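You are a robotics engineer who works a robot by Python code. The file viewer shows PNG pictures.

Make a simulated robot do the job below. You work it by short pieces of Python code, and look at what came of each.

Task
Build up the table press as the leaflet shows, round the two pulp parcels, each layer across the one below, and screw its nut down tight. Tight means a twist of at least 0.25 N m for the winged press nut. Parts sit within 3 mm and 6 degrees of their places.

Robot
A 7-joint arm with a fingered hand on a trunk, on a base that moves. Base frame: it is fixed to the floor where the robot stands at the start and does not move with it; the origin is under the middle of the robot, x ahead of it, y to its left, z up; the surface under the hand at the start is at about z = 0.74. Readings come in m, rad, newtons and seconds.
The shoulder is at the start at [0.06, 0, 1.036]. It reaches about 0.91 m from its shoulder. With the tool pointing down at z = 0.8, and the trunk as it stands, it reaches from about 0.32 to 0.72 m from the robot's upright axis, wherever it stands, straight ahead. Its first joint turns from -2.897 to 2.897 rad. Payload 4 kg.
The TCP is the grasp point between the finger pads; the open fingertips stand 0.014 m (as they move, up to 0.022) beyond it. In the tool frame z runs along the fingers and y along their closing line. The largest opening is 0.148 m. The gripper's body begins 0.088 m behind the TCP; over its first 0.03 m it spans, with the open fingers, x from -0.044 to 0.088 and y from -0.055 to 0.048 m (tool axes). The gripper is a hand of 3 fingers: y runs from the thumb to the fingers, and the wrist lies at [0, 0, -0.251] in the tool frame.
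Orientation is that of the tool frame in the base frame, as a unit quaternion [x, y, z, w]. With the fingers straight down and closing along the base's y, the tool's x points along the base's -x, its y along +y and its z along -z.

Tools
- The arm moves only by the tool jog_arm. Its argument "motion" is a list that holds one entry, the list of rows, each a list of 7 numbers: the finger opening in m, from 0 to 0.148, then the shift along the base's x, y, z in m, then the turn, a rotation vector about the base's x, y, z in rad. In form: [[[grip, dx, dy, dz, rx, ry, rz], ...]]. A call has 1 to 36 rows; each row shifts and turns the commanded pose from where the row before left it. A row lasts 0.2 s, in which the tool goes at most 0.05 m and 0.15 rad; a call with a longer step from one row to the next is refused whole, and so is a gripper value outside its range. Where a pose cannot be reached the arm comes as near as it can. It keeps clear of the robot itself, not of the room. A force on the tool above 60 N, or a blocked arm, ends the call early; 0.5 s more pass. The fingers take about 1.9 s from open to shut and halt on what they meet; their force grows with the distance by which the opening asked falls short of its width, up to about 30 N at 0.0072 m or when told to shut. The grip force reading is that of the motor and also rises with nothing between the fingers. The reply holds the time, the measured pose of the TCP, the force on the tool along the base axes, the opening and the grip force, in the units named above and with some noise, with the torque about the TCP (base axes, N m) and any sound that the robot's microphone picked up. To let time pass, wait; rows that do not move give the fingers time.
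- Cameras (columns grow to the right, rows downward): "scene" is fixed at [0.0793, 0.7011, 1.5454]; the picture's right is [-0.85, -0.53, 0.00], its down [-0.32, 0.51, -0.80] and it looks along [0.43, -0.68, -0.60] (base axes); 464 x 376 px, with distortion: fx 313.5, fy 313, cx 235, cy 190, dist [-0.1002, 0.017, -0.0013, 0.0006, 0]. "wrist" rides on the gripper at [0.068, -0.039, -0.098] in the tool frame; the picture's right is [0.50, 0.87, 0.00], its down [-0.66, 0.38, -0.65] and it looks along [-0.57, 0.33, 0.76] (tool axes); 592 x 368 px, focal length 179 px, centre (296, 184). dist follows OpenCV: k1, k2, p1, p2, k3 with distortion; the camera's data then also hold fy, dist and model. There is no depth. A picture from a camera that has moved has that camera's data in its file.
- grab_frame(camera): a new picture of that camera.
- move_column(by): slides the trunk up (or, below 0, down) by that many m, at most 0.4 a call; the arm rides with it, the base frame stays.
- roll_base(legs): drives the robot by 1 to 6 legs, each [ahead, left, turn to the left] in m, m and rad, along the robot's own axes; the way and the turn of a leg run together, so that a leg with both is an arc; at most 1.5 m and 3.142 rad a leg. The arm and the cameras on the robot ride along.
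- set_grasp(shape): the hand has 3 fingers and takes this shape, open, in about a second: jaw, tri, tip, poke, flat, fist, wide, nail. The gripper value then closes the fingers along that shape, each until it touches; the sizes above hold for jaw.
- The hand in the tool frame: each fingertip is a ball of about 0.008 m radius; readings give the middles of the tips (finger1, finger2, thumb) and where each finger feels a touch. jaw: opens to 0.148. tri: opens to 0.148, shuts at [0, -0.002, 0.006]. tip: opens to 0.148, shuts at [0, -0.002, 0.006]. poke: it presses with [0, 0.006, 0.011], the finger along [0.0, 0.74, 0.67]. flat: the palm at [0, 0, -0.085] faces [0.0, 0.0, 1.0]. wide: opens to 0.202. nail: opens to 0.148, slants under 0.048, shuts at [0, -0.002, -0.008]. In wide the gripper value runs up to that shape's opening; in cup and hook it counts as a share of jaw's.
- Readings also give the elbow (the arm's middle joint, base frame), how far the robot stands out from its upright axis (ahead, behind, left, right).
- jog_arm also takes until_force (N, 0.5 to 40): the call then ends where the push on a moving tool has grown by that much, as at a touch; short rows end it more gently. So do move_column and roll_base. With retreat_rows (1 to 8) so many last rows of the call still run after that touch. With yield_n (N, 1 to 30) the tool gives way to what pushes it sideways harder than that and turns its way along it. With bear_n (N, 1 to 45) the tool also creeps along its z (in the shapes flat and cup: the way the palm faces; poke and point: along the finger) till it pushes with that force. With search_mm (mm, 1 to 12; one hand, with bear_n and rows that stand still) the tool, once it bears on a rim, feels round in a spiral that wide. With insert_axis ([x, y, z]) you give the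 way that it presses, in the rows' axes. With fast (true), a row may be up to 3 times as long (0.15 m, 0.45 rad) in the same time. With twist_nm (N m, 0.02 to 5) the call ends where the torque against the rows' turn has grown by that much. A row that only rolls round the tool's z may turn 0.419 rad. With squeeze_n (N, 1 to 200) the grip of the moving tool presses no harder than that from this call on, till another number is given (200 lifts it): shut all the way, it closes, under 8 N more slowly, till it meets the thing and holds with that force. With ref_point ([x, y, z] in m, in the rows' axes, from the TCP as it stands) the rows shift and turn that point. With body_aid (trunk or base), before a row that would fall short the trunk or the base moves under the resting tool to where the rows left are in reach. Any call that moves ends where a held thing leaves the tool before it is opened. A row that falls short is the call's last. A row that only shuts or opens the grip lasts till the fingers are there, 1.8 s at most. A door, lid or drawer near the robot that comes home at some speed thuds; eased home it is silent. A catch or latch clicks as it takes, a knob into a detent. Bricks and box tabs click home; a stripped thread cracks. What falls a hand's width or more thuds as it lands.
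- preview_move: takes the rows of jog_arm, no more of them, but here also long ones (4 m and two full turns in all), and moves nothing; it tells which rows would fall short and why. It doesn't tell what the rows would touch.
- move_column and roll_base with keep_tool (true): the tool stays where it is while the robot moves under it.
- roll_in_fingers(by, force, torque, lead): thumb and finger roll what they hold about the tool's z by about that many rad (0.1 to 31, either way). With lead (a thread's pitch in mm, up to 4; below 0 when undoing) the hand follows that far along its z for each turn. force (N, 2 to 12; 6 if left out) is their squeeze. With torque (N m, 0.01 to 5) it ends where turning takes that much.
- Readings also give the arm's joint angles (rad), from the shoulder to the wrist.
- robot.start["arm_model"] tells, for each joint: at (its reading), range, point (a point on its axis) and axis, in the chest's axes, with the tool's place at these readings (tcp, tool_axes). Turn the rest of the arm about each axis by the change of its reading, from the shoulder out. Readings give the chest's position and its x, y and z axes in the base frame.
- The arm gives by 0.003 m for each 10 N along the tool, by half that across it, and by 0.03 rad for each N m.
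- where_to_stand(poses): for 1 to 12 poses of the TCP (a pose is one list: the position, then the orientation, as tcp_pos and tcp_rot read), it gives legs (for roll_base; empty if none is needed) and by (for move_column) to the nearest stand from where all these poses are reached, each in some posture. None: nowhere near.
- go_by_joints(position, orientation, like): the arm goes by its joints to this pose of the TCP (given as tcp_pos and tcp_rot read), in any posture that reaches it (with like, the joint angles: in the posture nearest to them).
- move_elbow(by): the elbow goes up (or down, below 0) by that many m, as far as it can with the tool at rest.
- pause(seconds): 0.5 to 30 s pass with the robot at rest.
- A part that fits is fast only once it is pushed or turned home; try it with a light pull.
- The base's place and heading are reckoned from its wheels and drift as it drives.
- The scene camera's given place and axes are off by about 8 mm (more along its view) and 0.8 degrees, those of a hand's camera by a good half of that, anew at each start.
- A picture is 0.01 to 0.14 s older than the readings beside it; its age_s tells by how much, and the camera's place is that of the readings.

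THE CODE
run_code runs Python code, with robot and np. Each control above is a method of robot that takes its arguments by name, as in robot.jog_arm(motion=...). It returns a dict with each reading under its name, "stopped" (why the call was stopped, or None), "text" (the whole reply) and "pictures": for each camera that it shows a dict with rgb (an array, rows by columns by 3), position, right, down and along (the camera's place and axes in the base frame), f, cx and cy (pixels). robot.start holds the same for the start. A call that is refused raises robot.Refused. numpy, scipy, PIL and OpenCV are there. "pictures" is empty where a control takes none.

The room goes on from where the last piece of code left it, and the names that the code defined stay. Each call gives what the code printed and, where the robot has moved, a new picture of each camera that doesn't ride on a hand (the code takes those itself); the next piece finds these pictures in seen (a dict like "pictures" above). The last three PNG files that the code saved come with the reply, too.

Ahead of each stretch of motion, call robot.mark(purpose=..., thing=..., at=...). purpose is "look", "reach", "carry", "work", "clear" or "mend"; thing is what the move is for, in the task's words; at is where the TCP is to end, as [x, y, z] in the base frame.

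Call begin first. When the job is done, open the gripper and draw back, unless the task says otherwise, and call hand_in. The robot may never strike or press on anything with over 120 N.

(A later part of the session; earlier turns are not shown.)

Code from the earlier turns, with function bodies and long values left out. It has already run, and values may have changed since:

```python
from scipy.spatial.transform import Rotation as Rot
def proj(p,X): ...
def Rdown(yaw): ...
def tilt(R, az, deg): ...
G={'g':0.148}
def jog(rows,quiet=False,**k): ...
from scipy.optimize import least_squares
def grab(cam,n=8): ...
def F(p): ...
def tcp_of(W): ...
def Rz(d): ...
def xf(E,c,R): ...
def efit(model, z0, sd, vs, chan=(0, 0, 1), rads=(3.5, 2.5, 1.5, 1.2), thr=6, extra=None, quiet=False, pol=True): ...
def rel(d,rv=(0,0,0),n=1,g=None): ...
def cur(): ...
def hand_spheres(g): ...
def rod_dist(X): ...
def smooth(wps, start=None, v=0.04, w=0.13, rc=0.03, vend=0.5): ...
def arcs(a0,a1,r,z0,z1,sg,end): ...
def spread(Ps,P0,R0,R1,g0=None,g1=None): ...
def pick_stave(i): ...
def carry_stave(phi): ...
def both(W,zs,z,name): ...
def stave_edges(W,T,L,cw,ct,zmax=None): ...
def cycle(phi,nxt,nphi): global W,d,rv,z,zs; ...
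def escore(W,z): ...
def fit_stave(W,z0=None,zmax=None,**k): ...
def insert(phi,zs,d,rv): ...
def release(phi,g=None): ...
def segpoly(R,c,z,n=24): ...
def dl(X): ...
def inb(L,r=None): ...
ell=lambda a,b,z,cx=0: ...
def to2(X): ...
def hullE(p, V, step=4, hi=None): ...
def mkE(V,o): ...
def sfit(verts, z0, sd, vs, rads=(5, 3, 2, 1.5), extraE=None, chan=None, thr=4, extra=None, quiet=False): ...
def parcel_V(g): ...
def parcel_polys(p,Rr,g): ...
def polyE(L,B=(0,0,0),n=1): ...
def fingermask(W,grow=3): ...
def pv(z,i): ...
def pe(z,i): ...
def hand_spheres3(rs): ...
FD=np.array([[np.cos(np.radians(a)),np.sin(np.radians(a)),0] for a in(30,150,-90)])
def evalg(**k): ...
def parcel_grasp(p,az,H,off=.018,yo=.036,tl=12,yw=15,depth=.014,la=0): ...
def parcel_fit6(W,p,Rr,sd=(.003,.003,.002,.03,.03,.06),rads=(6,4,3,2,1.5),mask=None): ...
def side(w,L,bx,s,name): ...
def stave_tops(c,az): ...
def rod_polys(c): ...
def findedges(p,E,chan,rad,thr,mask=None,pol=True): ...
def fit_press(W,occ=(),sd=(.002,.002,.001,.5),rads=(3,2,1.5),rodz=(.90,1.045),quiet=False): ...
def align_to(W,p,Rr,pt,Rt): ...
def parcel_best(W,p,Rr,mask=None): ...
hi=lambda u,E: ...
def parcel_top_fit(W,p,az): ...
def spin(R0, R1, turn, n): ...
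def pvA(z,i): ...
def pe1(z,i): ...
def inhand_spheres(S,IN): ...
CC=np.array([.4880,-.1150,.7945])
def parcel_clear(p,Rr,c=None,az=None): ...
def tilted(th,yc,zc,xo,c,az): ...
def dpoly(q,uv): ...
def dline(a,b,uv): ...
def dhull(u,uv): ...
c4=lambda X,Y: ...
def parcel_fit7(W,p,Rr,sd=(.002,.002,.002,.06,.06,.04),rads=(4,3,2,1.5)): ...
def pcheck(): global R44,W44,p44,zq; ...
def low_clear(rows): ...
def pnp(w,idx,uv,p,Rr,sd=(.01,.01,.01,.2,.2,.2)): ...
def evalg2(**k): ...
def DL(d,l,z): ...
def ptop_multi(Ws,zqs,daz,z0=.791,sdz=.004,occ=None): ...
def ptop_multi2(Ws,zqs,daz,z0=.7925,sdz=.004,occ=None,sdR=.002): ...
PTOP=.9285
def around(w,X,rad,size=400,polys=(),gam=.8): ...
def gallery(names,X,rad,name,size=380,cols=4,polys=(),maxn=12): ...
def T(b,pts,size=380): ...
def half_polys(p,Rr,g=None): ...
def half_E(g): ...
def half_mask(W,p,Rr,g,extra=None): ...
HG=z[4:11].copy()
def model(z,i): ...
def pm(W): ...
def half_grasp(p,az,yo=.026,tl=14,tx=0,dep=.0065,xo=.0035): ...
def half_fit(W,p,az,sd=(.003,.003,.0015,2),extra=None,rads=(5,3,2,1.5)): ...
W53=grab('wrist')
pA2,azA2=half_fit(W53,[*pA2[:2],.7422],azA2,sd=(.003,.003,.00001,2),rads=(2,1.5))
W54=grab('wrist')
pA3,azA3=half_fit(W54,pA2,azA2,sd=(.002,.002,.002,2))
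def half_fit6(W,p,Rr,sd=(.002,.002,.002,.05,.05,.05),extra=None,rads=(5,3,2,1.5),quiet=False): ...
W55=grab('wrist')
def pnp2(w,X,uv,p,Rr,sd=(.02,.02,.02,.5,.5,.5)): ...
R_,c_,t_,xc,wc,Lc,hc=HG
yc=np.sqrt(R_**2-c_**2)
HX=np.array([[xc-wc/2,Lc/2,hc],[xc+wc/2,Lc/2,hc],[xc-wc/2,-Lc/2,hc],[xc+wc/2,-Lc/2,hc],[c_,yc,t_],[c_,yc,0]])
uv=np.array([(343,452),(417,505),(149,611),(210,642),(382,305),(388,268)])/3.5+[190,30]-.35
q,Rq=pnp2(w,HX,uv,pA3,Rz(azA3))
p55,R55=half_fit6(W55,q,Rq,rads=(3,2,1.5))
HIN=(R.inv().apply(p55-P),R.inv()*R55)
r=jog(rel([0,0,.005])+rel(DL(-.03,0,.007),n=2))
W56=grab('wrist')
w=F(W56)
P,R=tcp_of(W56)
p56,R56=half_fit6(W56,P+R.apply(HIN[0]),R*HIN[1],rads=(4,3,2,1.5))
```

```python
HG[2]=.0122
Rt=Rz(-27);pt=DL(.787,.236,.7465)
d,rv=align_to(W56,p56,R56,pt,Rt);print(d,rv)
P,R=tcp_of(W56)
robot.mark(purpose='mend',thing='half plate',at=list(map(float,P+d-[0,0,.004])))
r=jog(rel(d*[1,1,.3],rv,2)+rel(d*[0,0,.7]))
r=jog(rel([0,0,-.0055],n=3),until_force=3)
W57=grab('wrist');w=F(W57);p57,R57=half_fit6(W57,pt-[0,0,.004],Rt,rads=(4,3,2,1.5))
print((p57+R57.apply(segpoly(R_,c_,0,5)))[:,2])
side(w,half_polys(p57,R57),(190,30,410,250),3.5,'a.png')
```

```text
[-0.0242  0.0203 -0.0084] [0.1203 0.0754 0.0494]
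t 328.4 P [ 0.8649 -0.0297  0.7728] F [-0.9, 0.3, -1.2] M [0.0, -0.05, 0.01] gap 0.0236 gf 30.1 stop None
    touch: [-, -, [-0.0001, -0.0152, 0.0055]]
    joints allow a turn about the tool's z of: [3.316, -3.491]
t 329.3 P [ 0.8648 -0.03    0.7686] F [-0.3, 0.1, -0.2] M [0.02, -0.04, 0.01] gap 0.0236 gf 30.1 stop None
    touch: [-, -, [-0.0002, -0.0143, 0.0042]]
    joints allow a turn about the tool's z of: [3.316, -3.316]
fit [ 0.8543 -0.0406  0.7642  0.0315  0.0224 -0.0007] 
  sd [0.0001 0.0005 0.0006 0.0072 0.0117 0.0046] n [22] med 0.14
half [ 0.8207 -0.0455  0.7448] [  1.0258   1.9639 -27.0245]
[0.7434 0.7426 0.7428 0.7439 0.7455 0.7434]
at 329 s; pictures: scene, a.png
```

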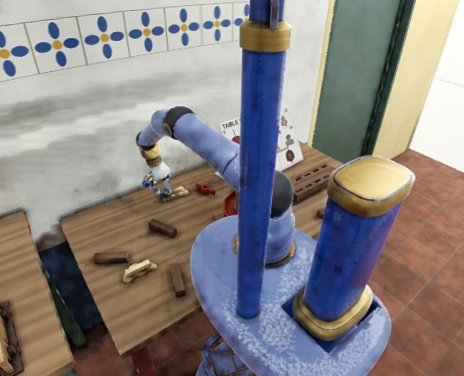

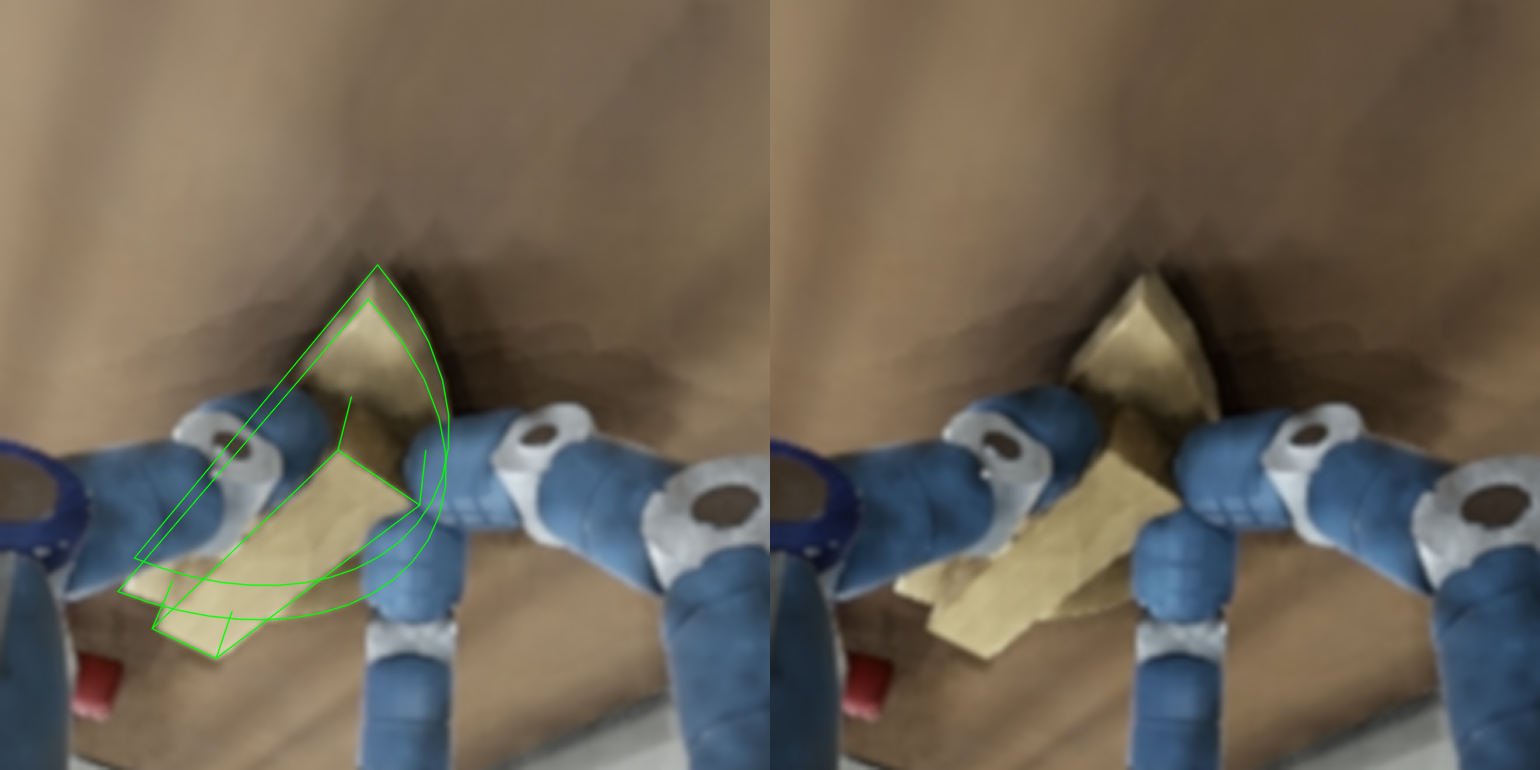

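```python
def half_grasp2(p,az,yo=-.018,tx=3,zb=.0236):
    Rr=Rz(az);R=tilt(Rdown(az-180),az+180,tx)
    C=np.array(p)+Rr.apply([HG[3],yo,zb]);return C-R.apply([0,0,.005]),R
pA=np.array([.8207,-.0455,.7422]);azA=-27
Pg,Rg=half_grasp2(pA,azA);P,R=cur()
rows=rel([0,0,.0005],g=.132)+rel([0,0,.003],g=.132)
P1=P+[0,0,.0035]
G['g']=.132
rows+=smooth([(P1+[0,0,.022],R,.132),(Pg+[0,0,.028],Rg,.132)],start=(P1,R),v=.02,w=.14)
print(len(rows))
robot.mark(purpose='mend',thing='half plate',at=list(map(float,Pg)))
r=jog(rows)
W58=grab('wrist');w=F(W58);pA,azA=half_fit(W58,pA,azA,sd=(.004,.004,.001,4),rads=(6,4,3,2,1.5))
side(w,half_polys(pA,Rz(azA)),(190,50,410,250),3.5,'a.png')
```

```text
18
t 335.2 P [ 0.8382 -0.0725  0.7981] F [0.4, 0.5, 1.0] M [0.02, 0.02, 0.01] gap 0.1322 gf 0.2 stop None
    joints allow a turn about the tool's z of: [1.745, -5.061]
fit [  0.8201  -0.045    0.7416 -26.1898] 
  sd [0.0001 0.0001 0.0003 0.1903] n [67] med 0.17
at 335 s; pictures: scene, a.png
```

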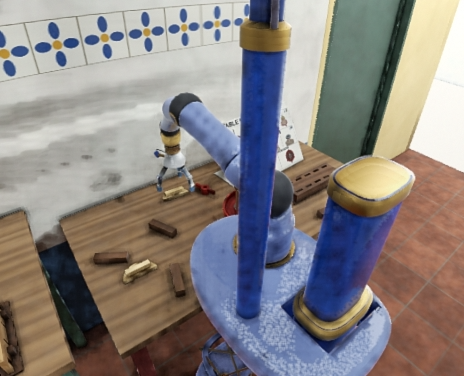

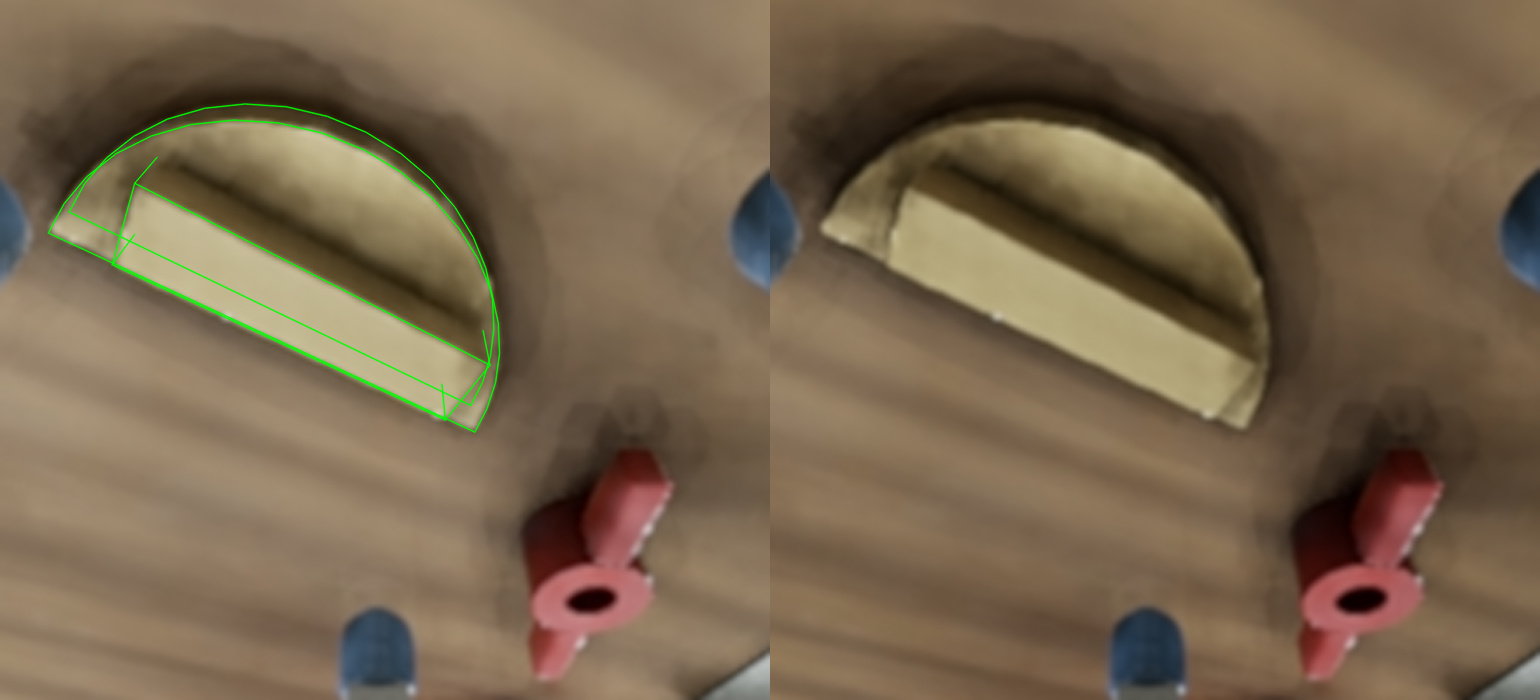

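```python
pA,azA=half_fit(W58,[*pA[:2],.742],azA,sd=(.003,.003,.00001,2),rads=(2,1.5))
Pg,Rg=half_grasp2(pA,azA);P,R=tcp_of(W58);d=Pg-P;rv=(Rg*R.inv()).as_rotvec();print(d,rv)
r=jog(rel(d*[1,1,.65],rv,1,g=.132)+rel(d*[0,0,.35],n=1,g=.132)+rel([0,0,0],g=.07),squeeze_n=12);print(r['fingertips'])
W59=grab('wrist');w=F(W59);P,R=tcp_of(W59);pA3,azA3=half_fit(W59,pA,azA,sd=(.004,.004,.002,3),rads=(6,4,3,2,1.5))
for t in r['fingertips']: print(Rz(-azA3).apply(P+R.apply(t)-pA3))
side(w,half_polys(pA3,Rz(azA3)),(160,50,400,250),3.2,'a.png')
```

```text
fit [  0.8202  -0.045    0.742  -26.1894] 
  sd [0.0001 0.0001 0.     0.1884] n [69] med 0.16
[-0.0013 -0.0006 -0.0279] [-0.0031  0.0011  0.0174]
t 338.0 P [ 0.8362 -0.0722  0.7706] F [-0.6, 0.7, 0.3] M [-0.04, 0.01, 0.01] gap 0.0686 gf 0.0 stop None
    joints allow a turn about the tool's z of: [1.92, -5.061]
[[0.0357, 0.0207, 0.0056], [-0.0352, 0.0208, 0.0056], [0.0, -0.0413, 0.006]]
fit [  0.8197  -0.0465   0.7407 -24.0244] 
  sd [0.0002 0.0002 0.0003 0.3351] n [28] med 0.09
[ 0.0617 -0.0389  0.0233]
[-0.0091 -0.0366  0.027 ]
[0.0281 0.0243 0.0244]
at 338 s; pictures: scene, a.png
```

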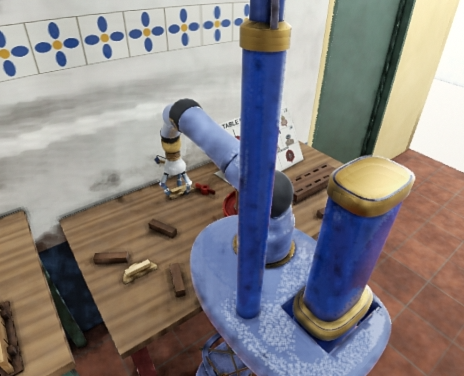

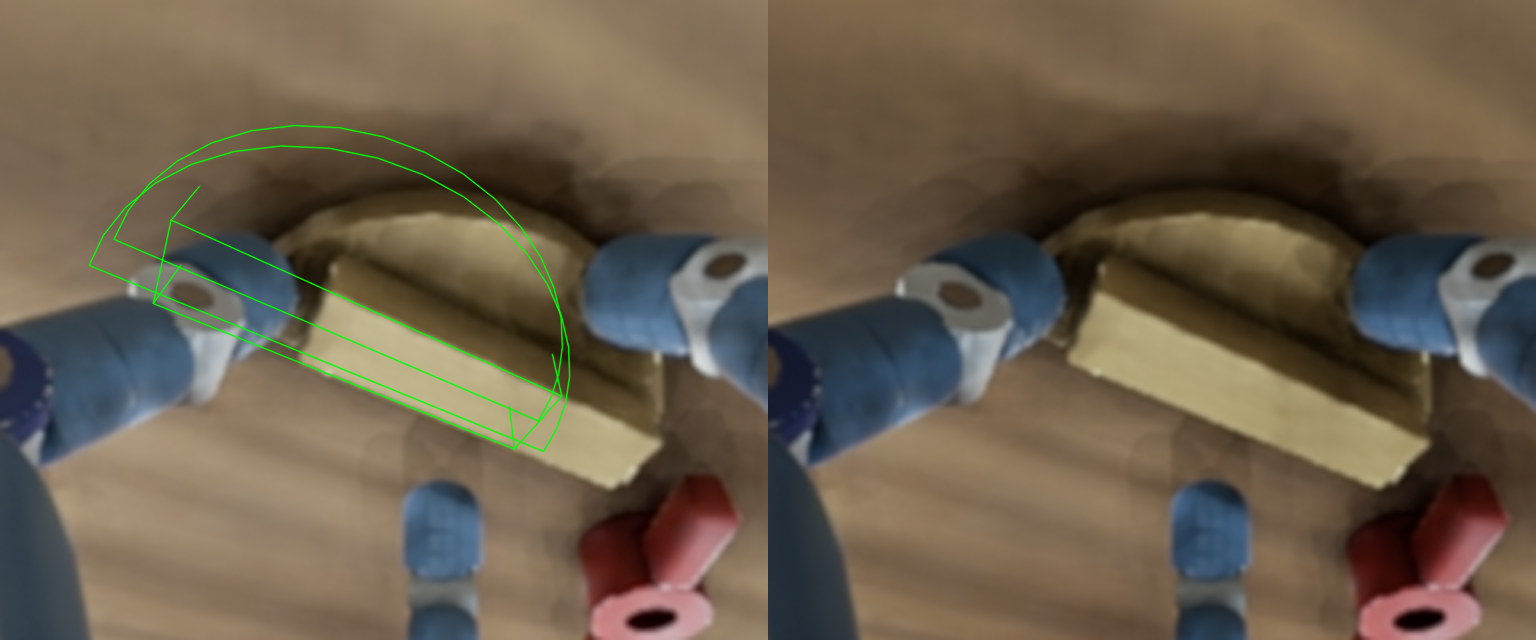

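```python
pA3,azA3=half_fit(W59,pA+Rz(azA).apply([0,-.027,0]),azA,sd=(.004,.004,.001,3),rads=(6,4,3,2,1.5))
for t in r['fingertips']: print(Rz(-azA3).apply(P+R.apply(t)-pA3))
side(w,half_polys(pA3,Rz(azA3)),(160,50,400,250),3.2,'a.png')
def half_grasp3(p,az,yo=.0175,tl=4,tx=3,zb=.0238,xo=.0057):
    Rr=Rz(az);R=tilt(tilt(Rdown(az-210),az-90,tl),az+180,tx)
    C=np.array(p)+Rr.apply([HG[3]+xo,yo,zb]);return C-R.apply([0,0,.005]),R
Pg,Rg=half_grasp3([0,0,0],0);print([(Pg+Rg.apply(e*.0227+[0,0,.005])).round(4) for e in FD])
for to,ta in[(0,0),(5,0),(7,0),(7,2),(9,2),(6,4)]:
    Rt=Rot.from_euler('xy',[-ta,to],degrees=True);S0=np.array([[.0506,.0136,0],[.0506,-.0136,0],[.0087,.0516,0],[.035,.039,0]]);X=Rt.apply(S0);i=X[:,2].argmin();p0=S0[i]-X[i]
    Pw=np.array([*CC[:2],PTOP])+p0+Rt.apply(Pg);Rw=Rt*Rg;o=[]
    for g in(.029,.045):
        S=hand_spheres(g);d=rod_dist(Pw+Rw.apply(S[:,:3]))-S[:,3];o+=[d[:27].min(),d[27:].min()]
    print(to,ta,np.round(o,4),(p0+Rt.apply([[.0087,.057,0],[.0087,-.057,0]]))[:,2])
```

```text
fit [  0.8099  -0.0718   0.7426 -24.1766] 
  sd [0.0002 0.0002 0.0003 0.209 ] n [42] med 0.19
[ 0.0604 -0.0116  0.0214]
[-0.0103 -0.0095  0.0251]
[0.0267 0.0515 0.0225]
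[array([ 0.0442, -0.0021,  0.0246]), array([0.0101, 0.0175, 0.025 ]), array([0.044 , 0.0371, 0.0218])]
0 0 [ 0.0016 -0.0035  0.0011 -0.0035] [0. 0.]
5 0 [0.0015 0.0043 0.0013 0.0043] [0.0037 0.0037]
7 0 [0.0014 0.0084 0.0015 0.0084] [0.0051 0.0051]
7 2 [0.0036 0.0098 0.0026 0.0098] [0.0036 0.0076]
9 2 [0.0038 0.0139 0.003  0.0139] [0.0051 0.009 ]
6 4 [0.0058 0.01   0.0034 0.01  ] [0.0015 0.0094]
at 338 s; pictures: a.png
```

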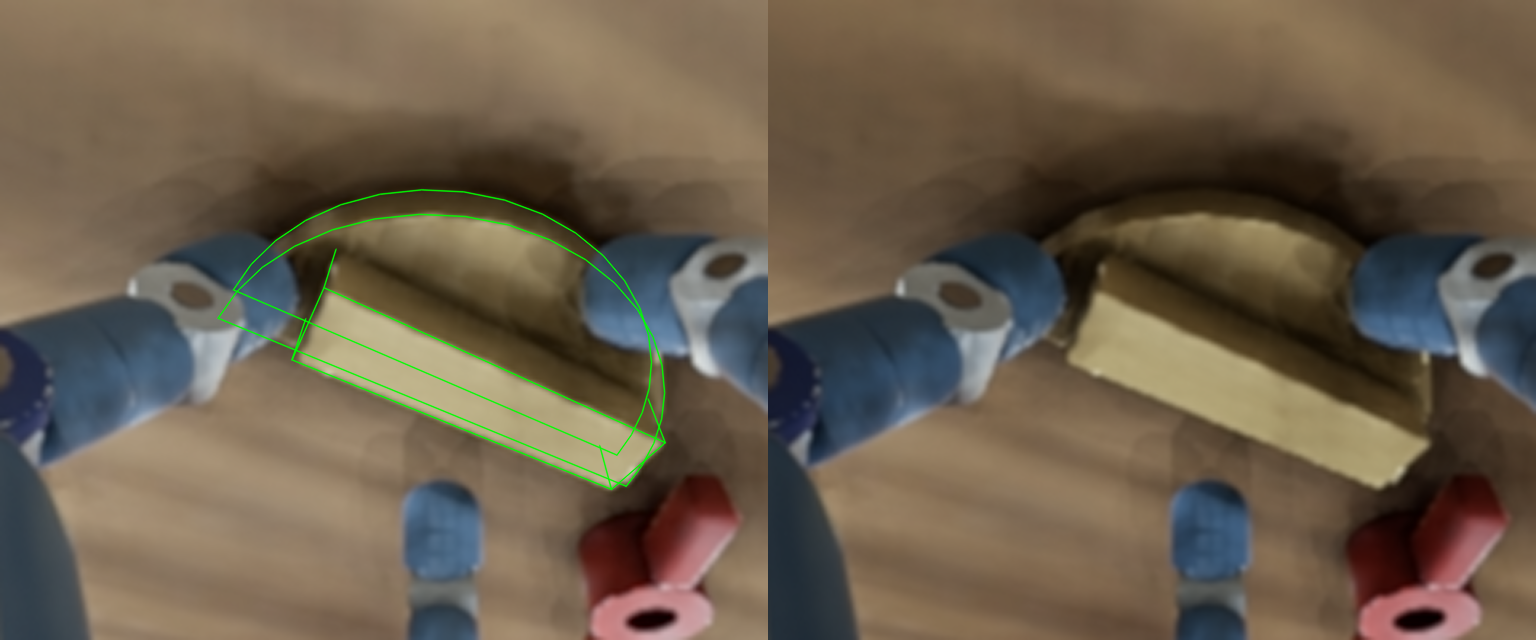

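```python
Ws=[W53,W54,W58,W59];ps=[(pA2,azA2),(pA2,azA2),(pA,azA),(pA3,azA3)]
def model(z,i): return xf(half_E(z[:7]),z[7+4*i:10+4*i],Rz(z[10+4*i]))
z=efit(model,[*HG]+[v for p,a in ps for v in(p[0],p[1],.7423,a)],[.001,.001,.001,.001,.001,.002,.001]+[.002,.002,.0006,1]*4,[(F(W),half_mask(W,p,Rz(a),HG)) for W,(p,a) in zip(Ws,ps)],chan=None,rads=(3,2,1.5),thr=4,quiet=True)
print(z[:7],z[7:].reshape(4,4));HG=z[:7].copy();pA3=z[19:22];azA3=z[22]
R_,c_,t_,xc,wc,Lc,hc=HG
```

```text
[0.0579 0.0087 0.0117 0.0269 0.018  0.0799 0.0276] [[  0.8711  -0.069    0.742  -21.4318]
 [  0.8711  -0.0699   0.7424 -21.4423]
 [  0.8205  -0.0451   0.7421 -26.1044]
 [  0.81    -0.0724   0.7427 -24.1159]]
at 338 s; pictures: none, as the robot has not moved
```

```python
Pg,Rg=half_grasp3(pA3,azA3,yo=.017,zb=.0238);P,R=tcp_of(W59);d=Pg-P;rv=(Rg*R.inv()).as_rotvec();print(d,rv)
robot.mark(purpose='mend',thing='half plate',at=list(map(float,Pg)))
r=jog(rel(d*.6,rv*.2,1,g=.07)+rel(d*.4,rv*.8,3,g=.07)+rel([0,0,0],g=.04));print(r['fingertips'])
W60=grab('wrist');w=F(W60);P,R=tcp_of(W60);pA4,azA4=half_fit(W60,pA3,azA3,sd=(.002,.002,.002,2),rads=(4,3,2,1.5))
for t in r['fingertips']: print(Rz(-azA4).apply(P+R.apply(t)-pA4))
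side(w,half_polys(pA4,Rz(azA4)),(190,60,430,260),3.2,'a.png')
```

```text
[0.0096 0.003  0.0001] [-0.0895  0.0202 -0.4874]
t 340.7 P [ 0.8463 -0.0683  0.7704] F [0.4, -0.2, -0.7] M [0.0, 0.01, -0.02] gap 0.0409 gf 0.0 stop None
    joints allow a turn about the tool's z of: [1.222, -5.585]
[[0.0229, 0.014, 0.0041], [-0.0226, 0.0127, 0.0045], [0.0002, -0.0286, 0.0051]]
fit [  0.8096  -0.0703   0.7423 -24.3716] 
  sd [0.0002 0.0002 0.0003 0.3742] n [27] med 0.14
[ 0.046  -0.0079  0.0256]
[0.0071 0.0157 0.0256]
[0.0472 0.0401 0.0211]
at 341 s; pictures: scene, a.png
```

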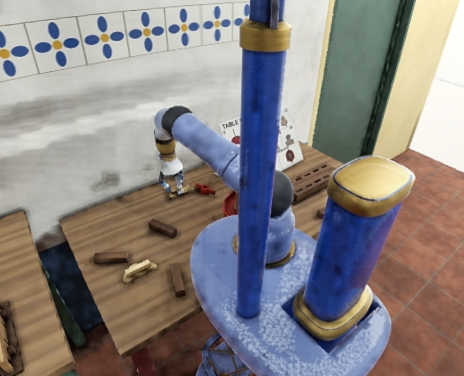

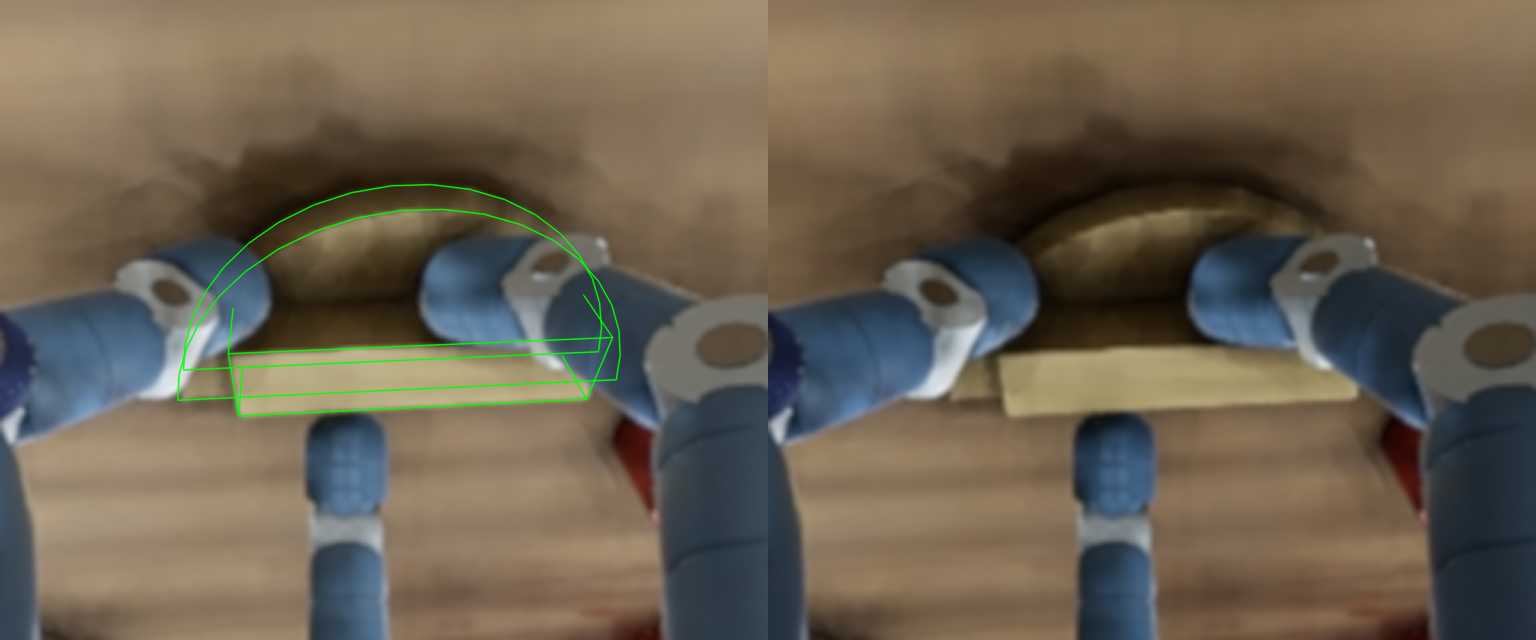

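```python
r=jog(rel(Rz(azA4).apply([0,.0008,-.0008]),g=.027)+rel([0,0,0],n=2,g=.027),squeeze_n=15);print(r['fingertips'])
W61=grab('wrist');w=F(W61);P,R=tcp_of(W61);p61,R61=half_fit6(W61,pA4,Rz(azA4),rads=(4,3,2,1.5),sd=(.002,.002,.002,.03,.03,.04))
for t in r['fingertips']: print(R61.inv().apply(P+R.apply(t)-p61))
side(w,half_polys(p61,R61),(190,60,430,260),3.2,'a.png')
```

```text
t 341.8 P [ 0.8468 -0.0696  0.7705] F [-0.6, -0.4, 0.6] M [0.01, -0.01, 0.06] gap 0.0277 gf 8.5 stop None
    mean force: [-0.11, 0.35, -0.03]
    touch: [[0.0111, 0.0098, 0.0036], [-0.0131, 0.0079, 0.0047], [-0.0058, -0.0154, 0.0047]]
    joints allow a turn about the tool's z of: [1.222, -5.585]
[[0.0141, 0.0074, 0.0035], [-0.0185, 0.0104, 0.0048], [-0.0003, -0.0189, 0.0037]]
fit [ 0.8419 -0.0654  0.763  -0.0092 -0.0117  0.0166] 
  sd [0.0006 0.0005 0.0007 0.0186 0.0222 0.0229] n [24] med 0.19
half [ 0.8094 -0.0732  0.7427] [ -0.2091  -0.8253 -23.4164]
[0.0418 0.0043 0.0243]
[0.0121 0.0182 0.0242]
[0.0427 0.0342 0.0222]
at 342 s; pictures: scene, a.png
```

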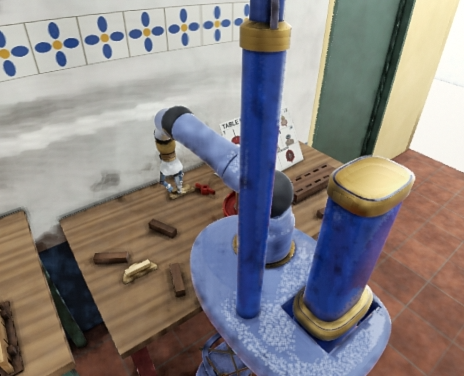

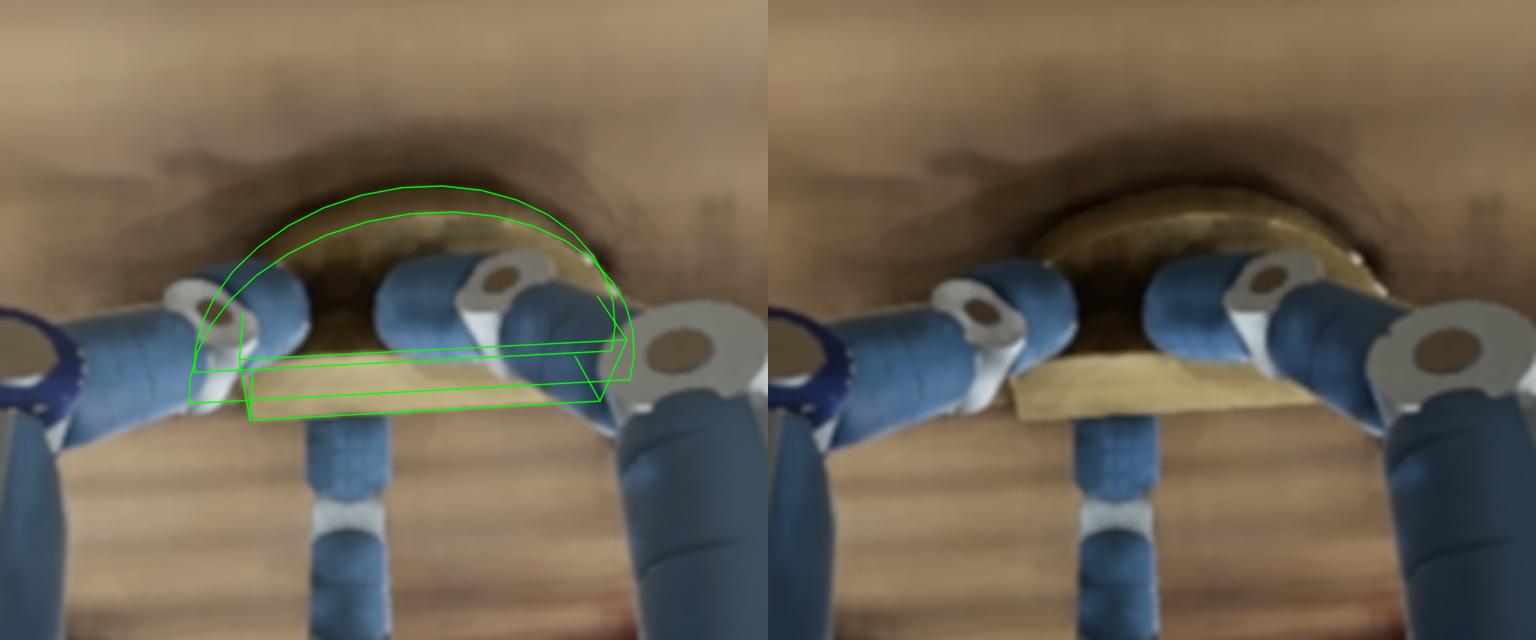

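```python
HIN=(R.inv().apply(p61-P),R.inv()*R61)
robot.mark(purpose='carry',thing='half plate',at=[.522,-.108,.96])
r=jog(rel([0,0,.006])+rel([-.003,0,.024],n=1));print(r['fingertips'])
W62=grab('wrist');w=F(W62);P,R=tcp_of(W62);p62,R62=half_fit6(W62,P+R.apply(HIN[0]),R*HIN[1],rads=(4,3,2,1.5),sd=(.002,.002,.002,.03,.03,.04))
side(w,half_polys(p62,R62),(190,60,430,260),3.2,'a.png')
```

```text
t 342.7 P [ 0.8437 -0.0691  0.7997] F [-0.6, 0.6, -0.9] M [-0.05, 0.04, 0.03] gap 0.0256 gf 0.9 stop None
    touch: [[0.0103, 0.0134, 0.006], [-0.0146, 0.0066, 0.0064], [-0.0064, -0.0154, 0.0054]]
    joints allow a turn about the tool's z of: [1.222, -5.585]
[[0.017, 0.0089, 0.005], [-0.02, 0.0117, 0.0059], [0.0004, -0.019, 0.0047]]
fit [ 0.8399 -0.0632  0.7905  0.1188 -0.0167 -0.0371] 
  sd [0.0008 0.0006 0.001  0.0164 0.0249 0.0262] n [19] med 0.1
half [ 0.8077 -0.0674  0.7688] [  6.3039   0.9111 -25.4533]
at 343 s; pictures: scene, a.png
```

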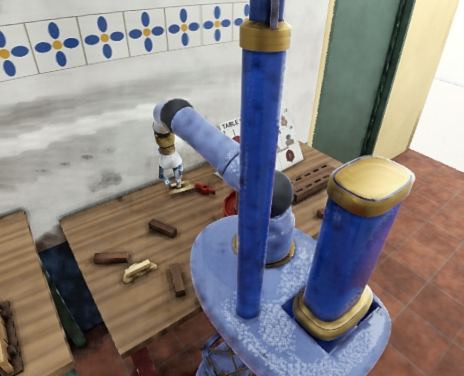

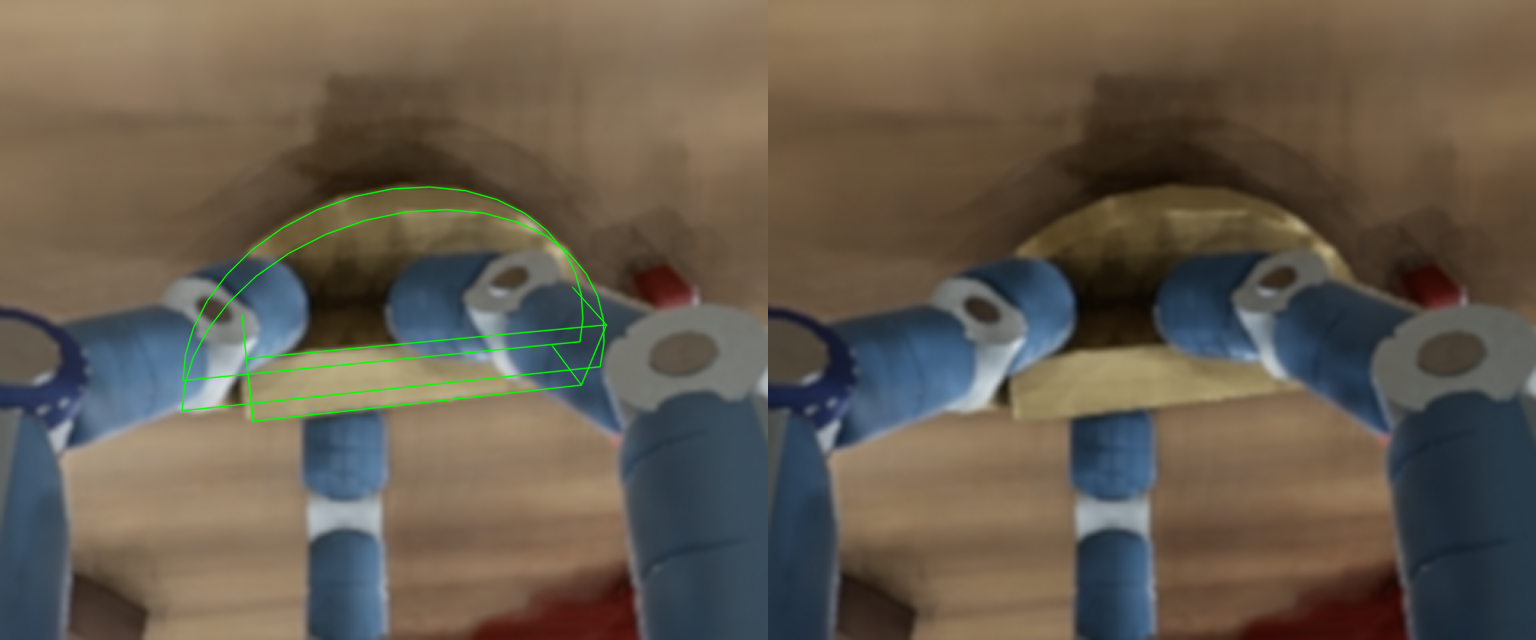

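```python
P,R=tcp_of(W62)
robot.mark(purpose='mend',thing='half plate',at=[.8437,-.0691,.769])
r=jog(rel([0,0,-.018],n=1)+rel([0,0,-.0125],n=3))
r=jog(rel([0,0,0],n=4,g=0),squeeze_n=12);print(r['fingertips'])
W63=grab('wrist');w=F(W63);P,R=tcp_of(W63);p63,R63=half_fit6(W63,np.array([*p62[:2],.7425])+Rz(-24).apply([-.002,-.002,0]),Rz(-24),rads=(6,4,3,2,1.5),sd=(.003,.003,.002,.03,.03,.05))
for t in r['fingertips']: print(R63.inv().apply(P+R.apply(t)-p63))
side(w,half_polys(p63,R63),(190,60,430,260),3.2,'a.png')
```

```text
t 343.4 P [ 0.8438 -0.0697  0.7982] F [0.3, -0.2, 0.5] M [-0.01, 0.03, 0.01] gap 0.0256 gf 0.0 stop stopped in row 2: the held thing left the tool; the commanded pose is now the measured one
    joints allow a turn about the tool's z of: [1.222, -5.585]
    stopped in row 2: the held thing left the tool; the commanded pose is now the measured one
t 345.3 P [ 0.844  -0.0699  0.7981] F [0.4, 0.3, 0.0] M [0.0, 0.0, 0.02] gap 0.0 gf 11.9 stop None
    mean force: [0.0, -0.05, 0.01]
    joints allow a turn about the tool's z of: [1.222, -5.585]
[[0.0065, 0.0042, 0.0059], [-0.0044, 0.0038, 0.0071], [-0.0004, -0.0051, 0.0069]]
fit [ 0.84   -0.0635  0.7617  0.0373 -0.2332 -0.1101] 
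  sd [0.0007 0.0014 0.0021 0.0284 0.0296 0.0377] n [18] med 0.22
half [ 0.8121 -0.0665  0.7344] [  8.0954 -10.8676 -31.111 ]
[0.044  0.0147 0.0501]
[0.034  0.0193 0.0503]
[0.0409 0.0256 0.0474]
at 347 s; pictures: scene, a.png
```

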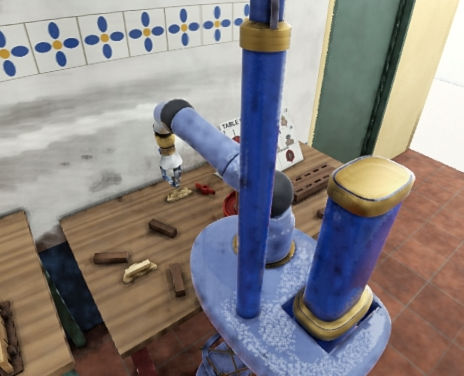

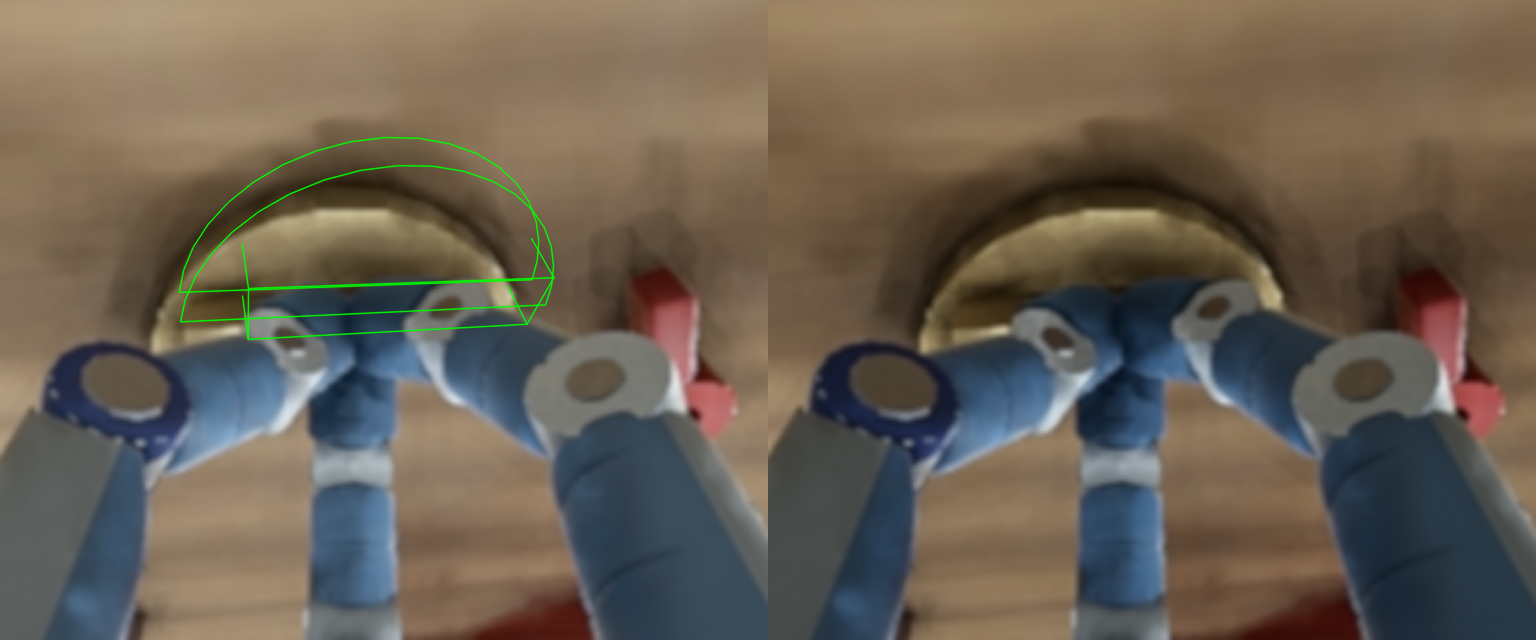

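```python
for k in range(8,39):
    W=globals().get('W%d'%k)
    if W is not None and W['r']['grasp_force']>5: print(k,W['r']['finger_gap'],W['r']['grasp_force'],W['r']['fingertips'])
pA5,azA5=half_fit(W63,np.array([.8105,-.066,.7423]),-25,sd=(.004,.004,.0005,3),rads=(6,4,3,2,1.5))
side(w,half_polys(pA5,Rz(azA5)),(190,60,430,260),3.2,'a.png')
```

```text
8 0.0332 29.7 [[0.0049, 0.0079, -0.0015], [-0.0065, 0.0093, -0.0003], [-0.0003, -0.0262, 0.0049]]
9 0.0321 24.7 [[0.0043, 0.0073, 0.0], [-0.0065, 0.0093, -0.0003], [-0.0003, -0.0262, 0.0049]]
10 0.0321 25.6 [[0.0043, 0.0073, 0.0], [-0.0065, 0.0093, -0.0003], [-0.0003, -0.0262, 0.0049]]
11 0.0321 24.7 [[0.0043, 0.0073, 0.0], [-0.0065, 0.0093, -0.0003], [-0.0003, -0.0262, 0.0049]]
12 0.0321 24.8 [[0.0043, 0.0073, 0.0], [-0.0065, 0.0093, -0.0003], [-0.0003, -0.0262, 0.0049]]
13 0.0321 24.9 [[0.0043, 0.0073, 0.0], [-0.0065, 0.0093, -0.0003], [-0.0003, -0.0262, 0.0049]]
14 0.0316 25.3 [[0.004, 0.0089, -0.0001], [-0.0058, 0.0095, 0.0003], [0.0002, -0.0246, 0.0043]]
19 0.0108 30.2 [[0.0058, 0.0053, 0.003], [-0.0034, 0.0044, 0.0052], [-0.0004, -0.0147, 0.005]]
20 0.0108 30.4 [[0.0058, 0.0053, 0.003], [-0.0034, 0.0044, 0.0052], [-0.0004, -0.0147, 0.005]]
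21 0.0108 29.8 [[0.0058, 0.0053, 0.003], [-0.0034, 0.0044, 0.0052], [-0.0004, -0.0147, 0.005]]
22 0.0109 30.1 [[0.0058, 0.0053, 0.003], [-0.0034, 0.0044, 0.0052], [-0.0004, -0.0147, 0.005]]
34 0.0544 30.4 [[0.0181, 0.0108, 0.0052], [-0.0361, 0.022, 0.0047], [-0.0002, -0.0347, 0.0052]]
35 0.0536 29.9 [[0.0181, 0.0108, 0.0052], [-0.0361, 0.0206, 0.005], [0.0005, -0.0364, 0.0051]]
36 0.053 29.8 [[0.015, 0.0104, 0.0058], [-0.035, 0.0187, 0.0046], [0.0003, -0.037, 0.0053]]
37 0.0532 30.0 [[0.015, 0.0104, 0.0058], [-0.035, 0.0183, 0.0047], [0.0003, -0.037, 0.0053]]
fit [  0.8116  -0.0662   0.7444 -21.6728] 
  sd [0.0003 0.0002 0.0008 0.7413] n [27] med 0.56
at 347 s; pictures: a.png
```

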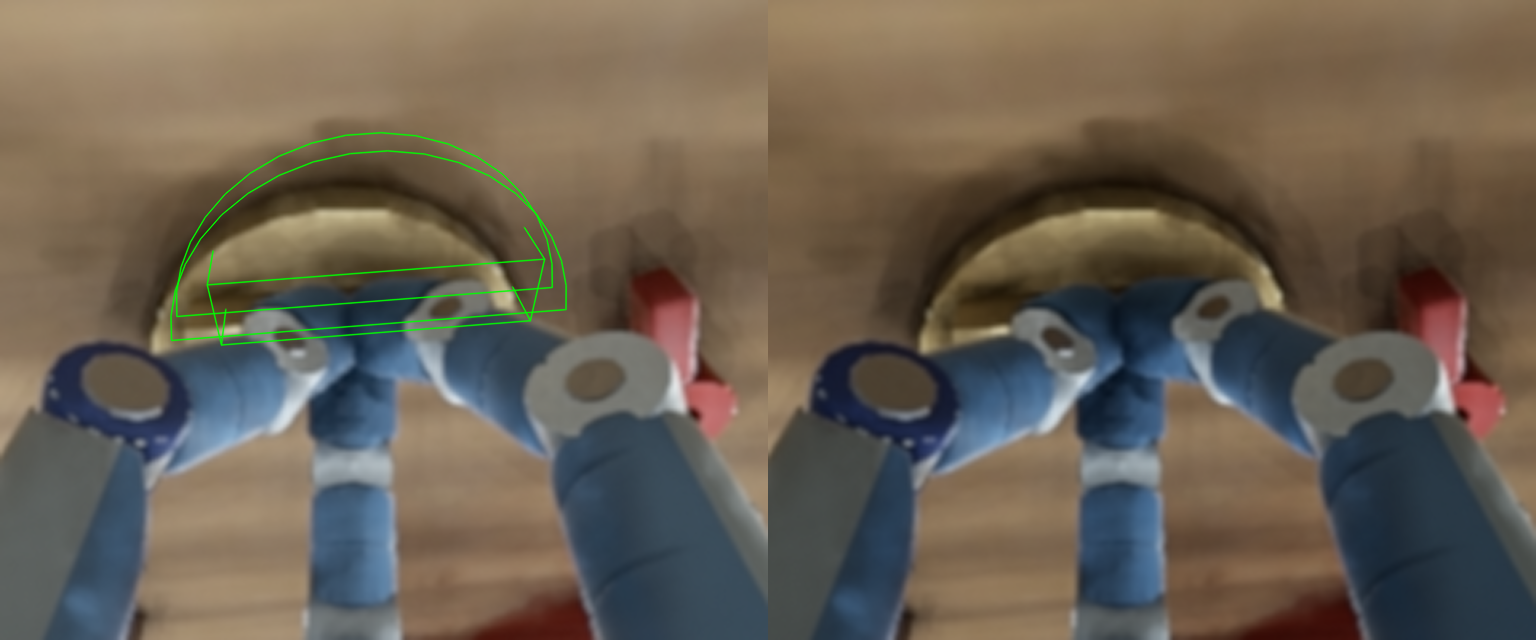

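```python
pA5,azA5=half_fit(W63,np.array([.801,-.054,.7423]),-25,sd=(.004,.004,.0005,3),rads=(6,4,3,2,1.5))
def half_grasp(p,az,yo=.0195,tl=5,tx=4,zb=.023,xo=.0055):
    Rr=Rz(az);R=tilt(tilt(Rdown(az-90),az-90,tl),az+180,tx)
    C=np.array(p)+Rr.apply([HG[3]+xo,yo,zb]);return C-R.apply([0,0,.0045]),R
Pg,Rg=half_grasp(pA5,azA5)
robot.mark(purpose='mend',thing='half plate',at=list(map(float,Pg)))
G['g']=.044
rows=smooth([(Pg+[0,0,.023],Rg,.044)],w=.145);print(len(rows))
r=jog(rows)
W64=grab('wrist');w=F(W64);pA6,azA6=half_fit(W64,pA5,azA5,sd=(.004,.004,.001,4),rads=(6,4,3,2,1.5))
side(w,half_polys(pA6,Rz(azA6)),(190,30,410,250),3.5,'a.png')
```

```text
fit [  0.8021  -0.0523   0.7426 -26.7947] 
  sd [0.0003 0.0002 0.0006 1.3863] n [27] med 0.13
17
t 350.8 P [ 0.8399 -0.048   0.7932] F [-0.3, 0.2, -0.1] M [0.01, 0.02, -0.01] gap 0.0438 gf 0.0 stop None
    joints allow a turn about the tool's z of: [3.316, -3.491]
fit [  0.8027  -0.053    0.7426 -21.9391] 
  sd [0.0001 0.0002 0.0003 0.1658] n [47] med 0.15
at 351 s; pictures: scene, a.png
```

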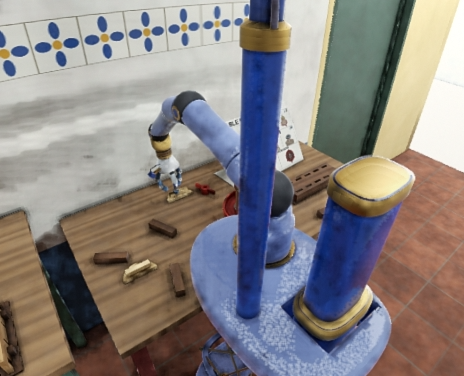

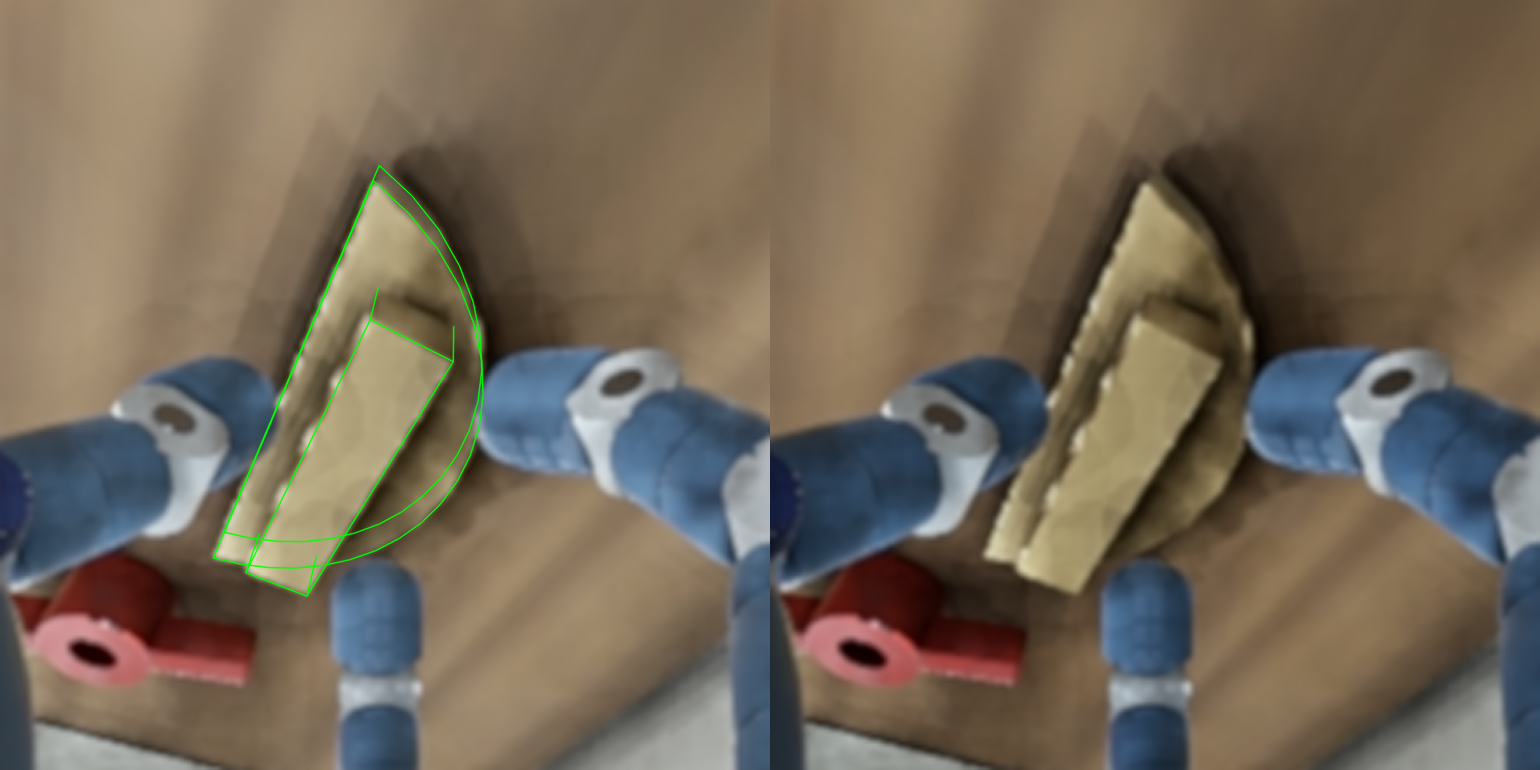

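```python
Pg,Rg=half_grasp(pA6,azA6);P,R=tcp_of(W64);d=Pg-P;rv=(Rg*R.inv()).as_rotvec();print(d,rv)
r=jog(rel(d*[1,1,.3],rv,1)+rel(d*[0,0,.45],n=1)+rel(d*[0,0,.25],n=1))
W65=grab('wrist');w=F(W65);P,R=tcp_of(W65);pA7,azA7=half_fit(W65,pA6,azA6,sd=(.002,.002,.002,2),rads=(4,3,2,1.5))
Pg,Rg=half_grasp(pA7,azA7);print(Pg-P,(Rg*R.inv()).as_rotvec())
for t in r['fingertips']: print(Rz(-azA7).apply(P+R.apply(t)-pA7))
side(w,half_polys(pA7,Rz(azA7)),(190,30,410,250),3.5,'a.png')
```

```text
[ 0.0005  0.0006 -0.0231] [ 0.0019 -0.0012  0.0805]
t 351.7 P [ 0.8398 -0.0476  0.77  ] F [0.0, 0.2, 0.7] M [-0.01, 0.04, 0.02] gap 0.0438 gf 0.1 stop None
    joints allow a turn about the tool's z of: [3.316, -3.491]
fit [  0.8027  -0.0526   0.7426 -22.2607] 
  sd [0.0001 0.0002 0.0002 0.125 ] n [50] med 0.19
[ 0.0002 -0.0001  0.    ] [-0.0008  0.001   0.0011]
[0.0465 0.0462 0.0179]
[ 0.0473 -0.007   0.0221]
[0.0029 0.0191 0.0231]
at 352 s; pictures: scene, a.png
```

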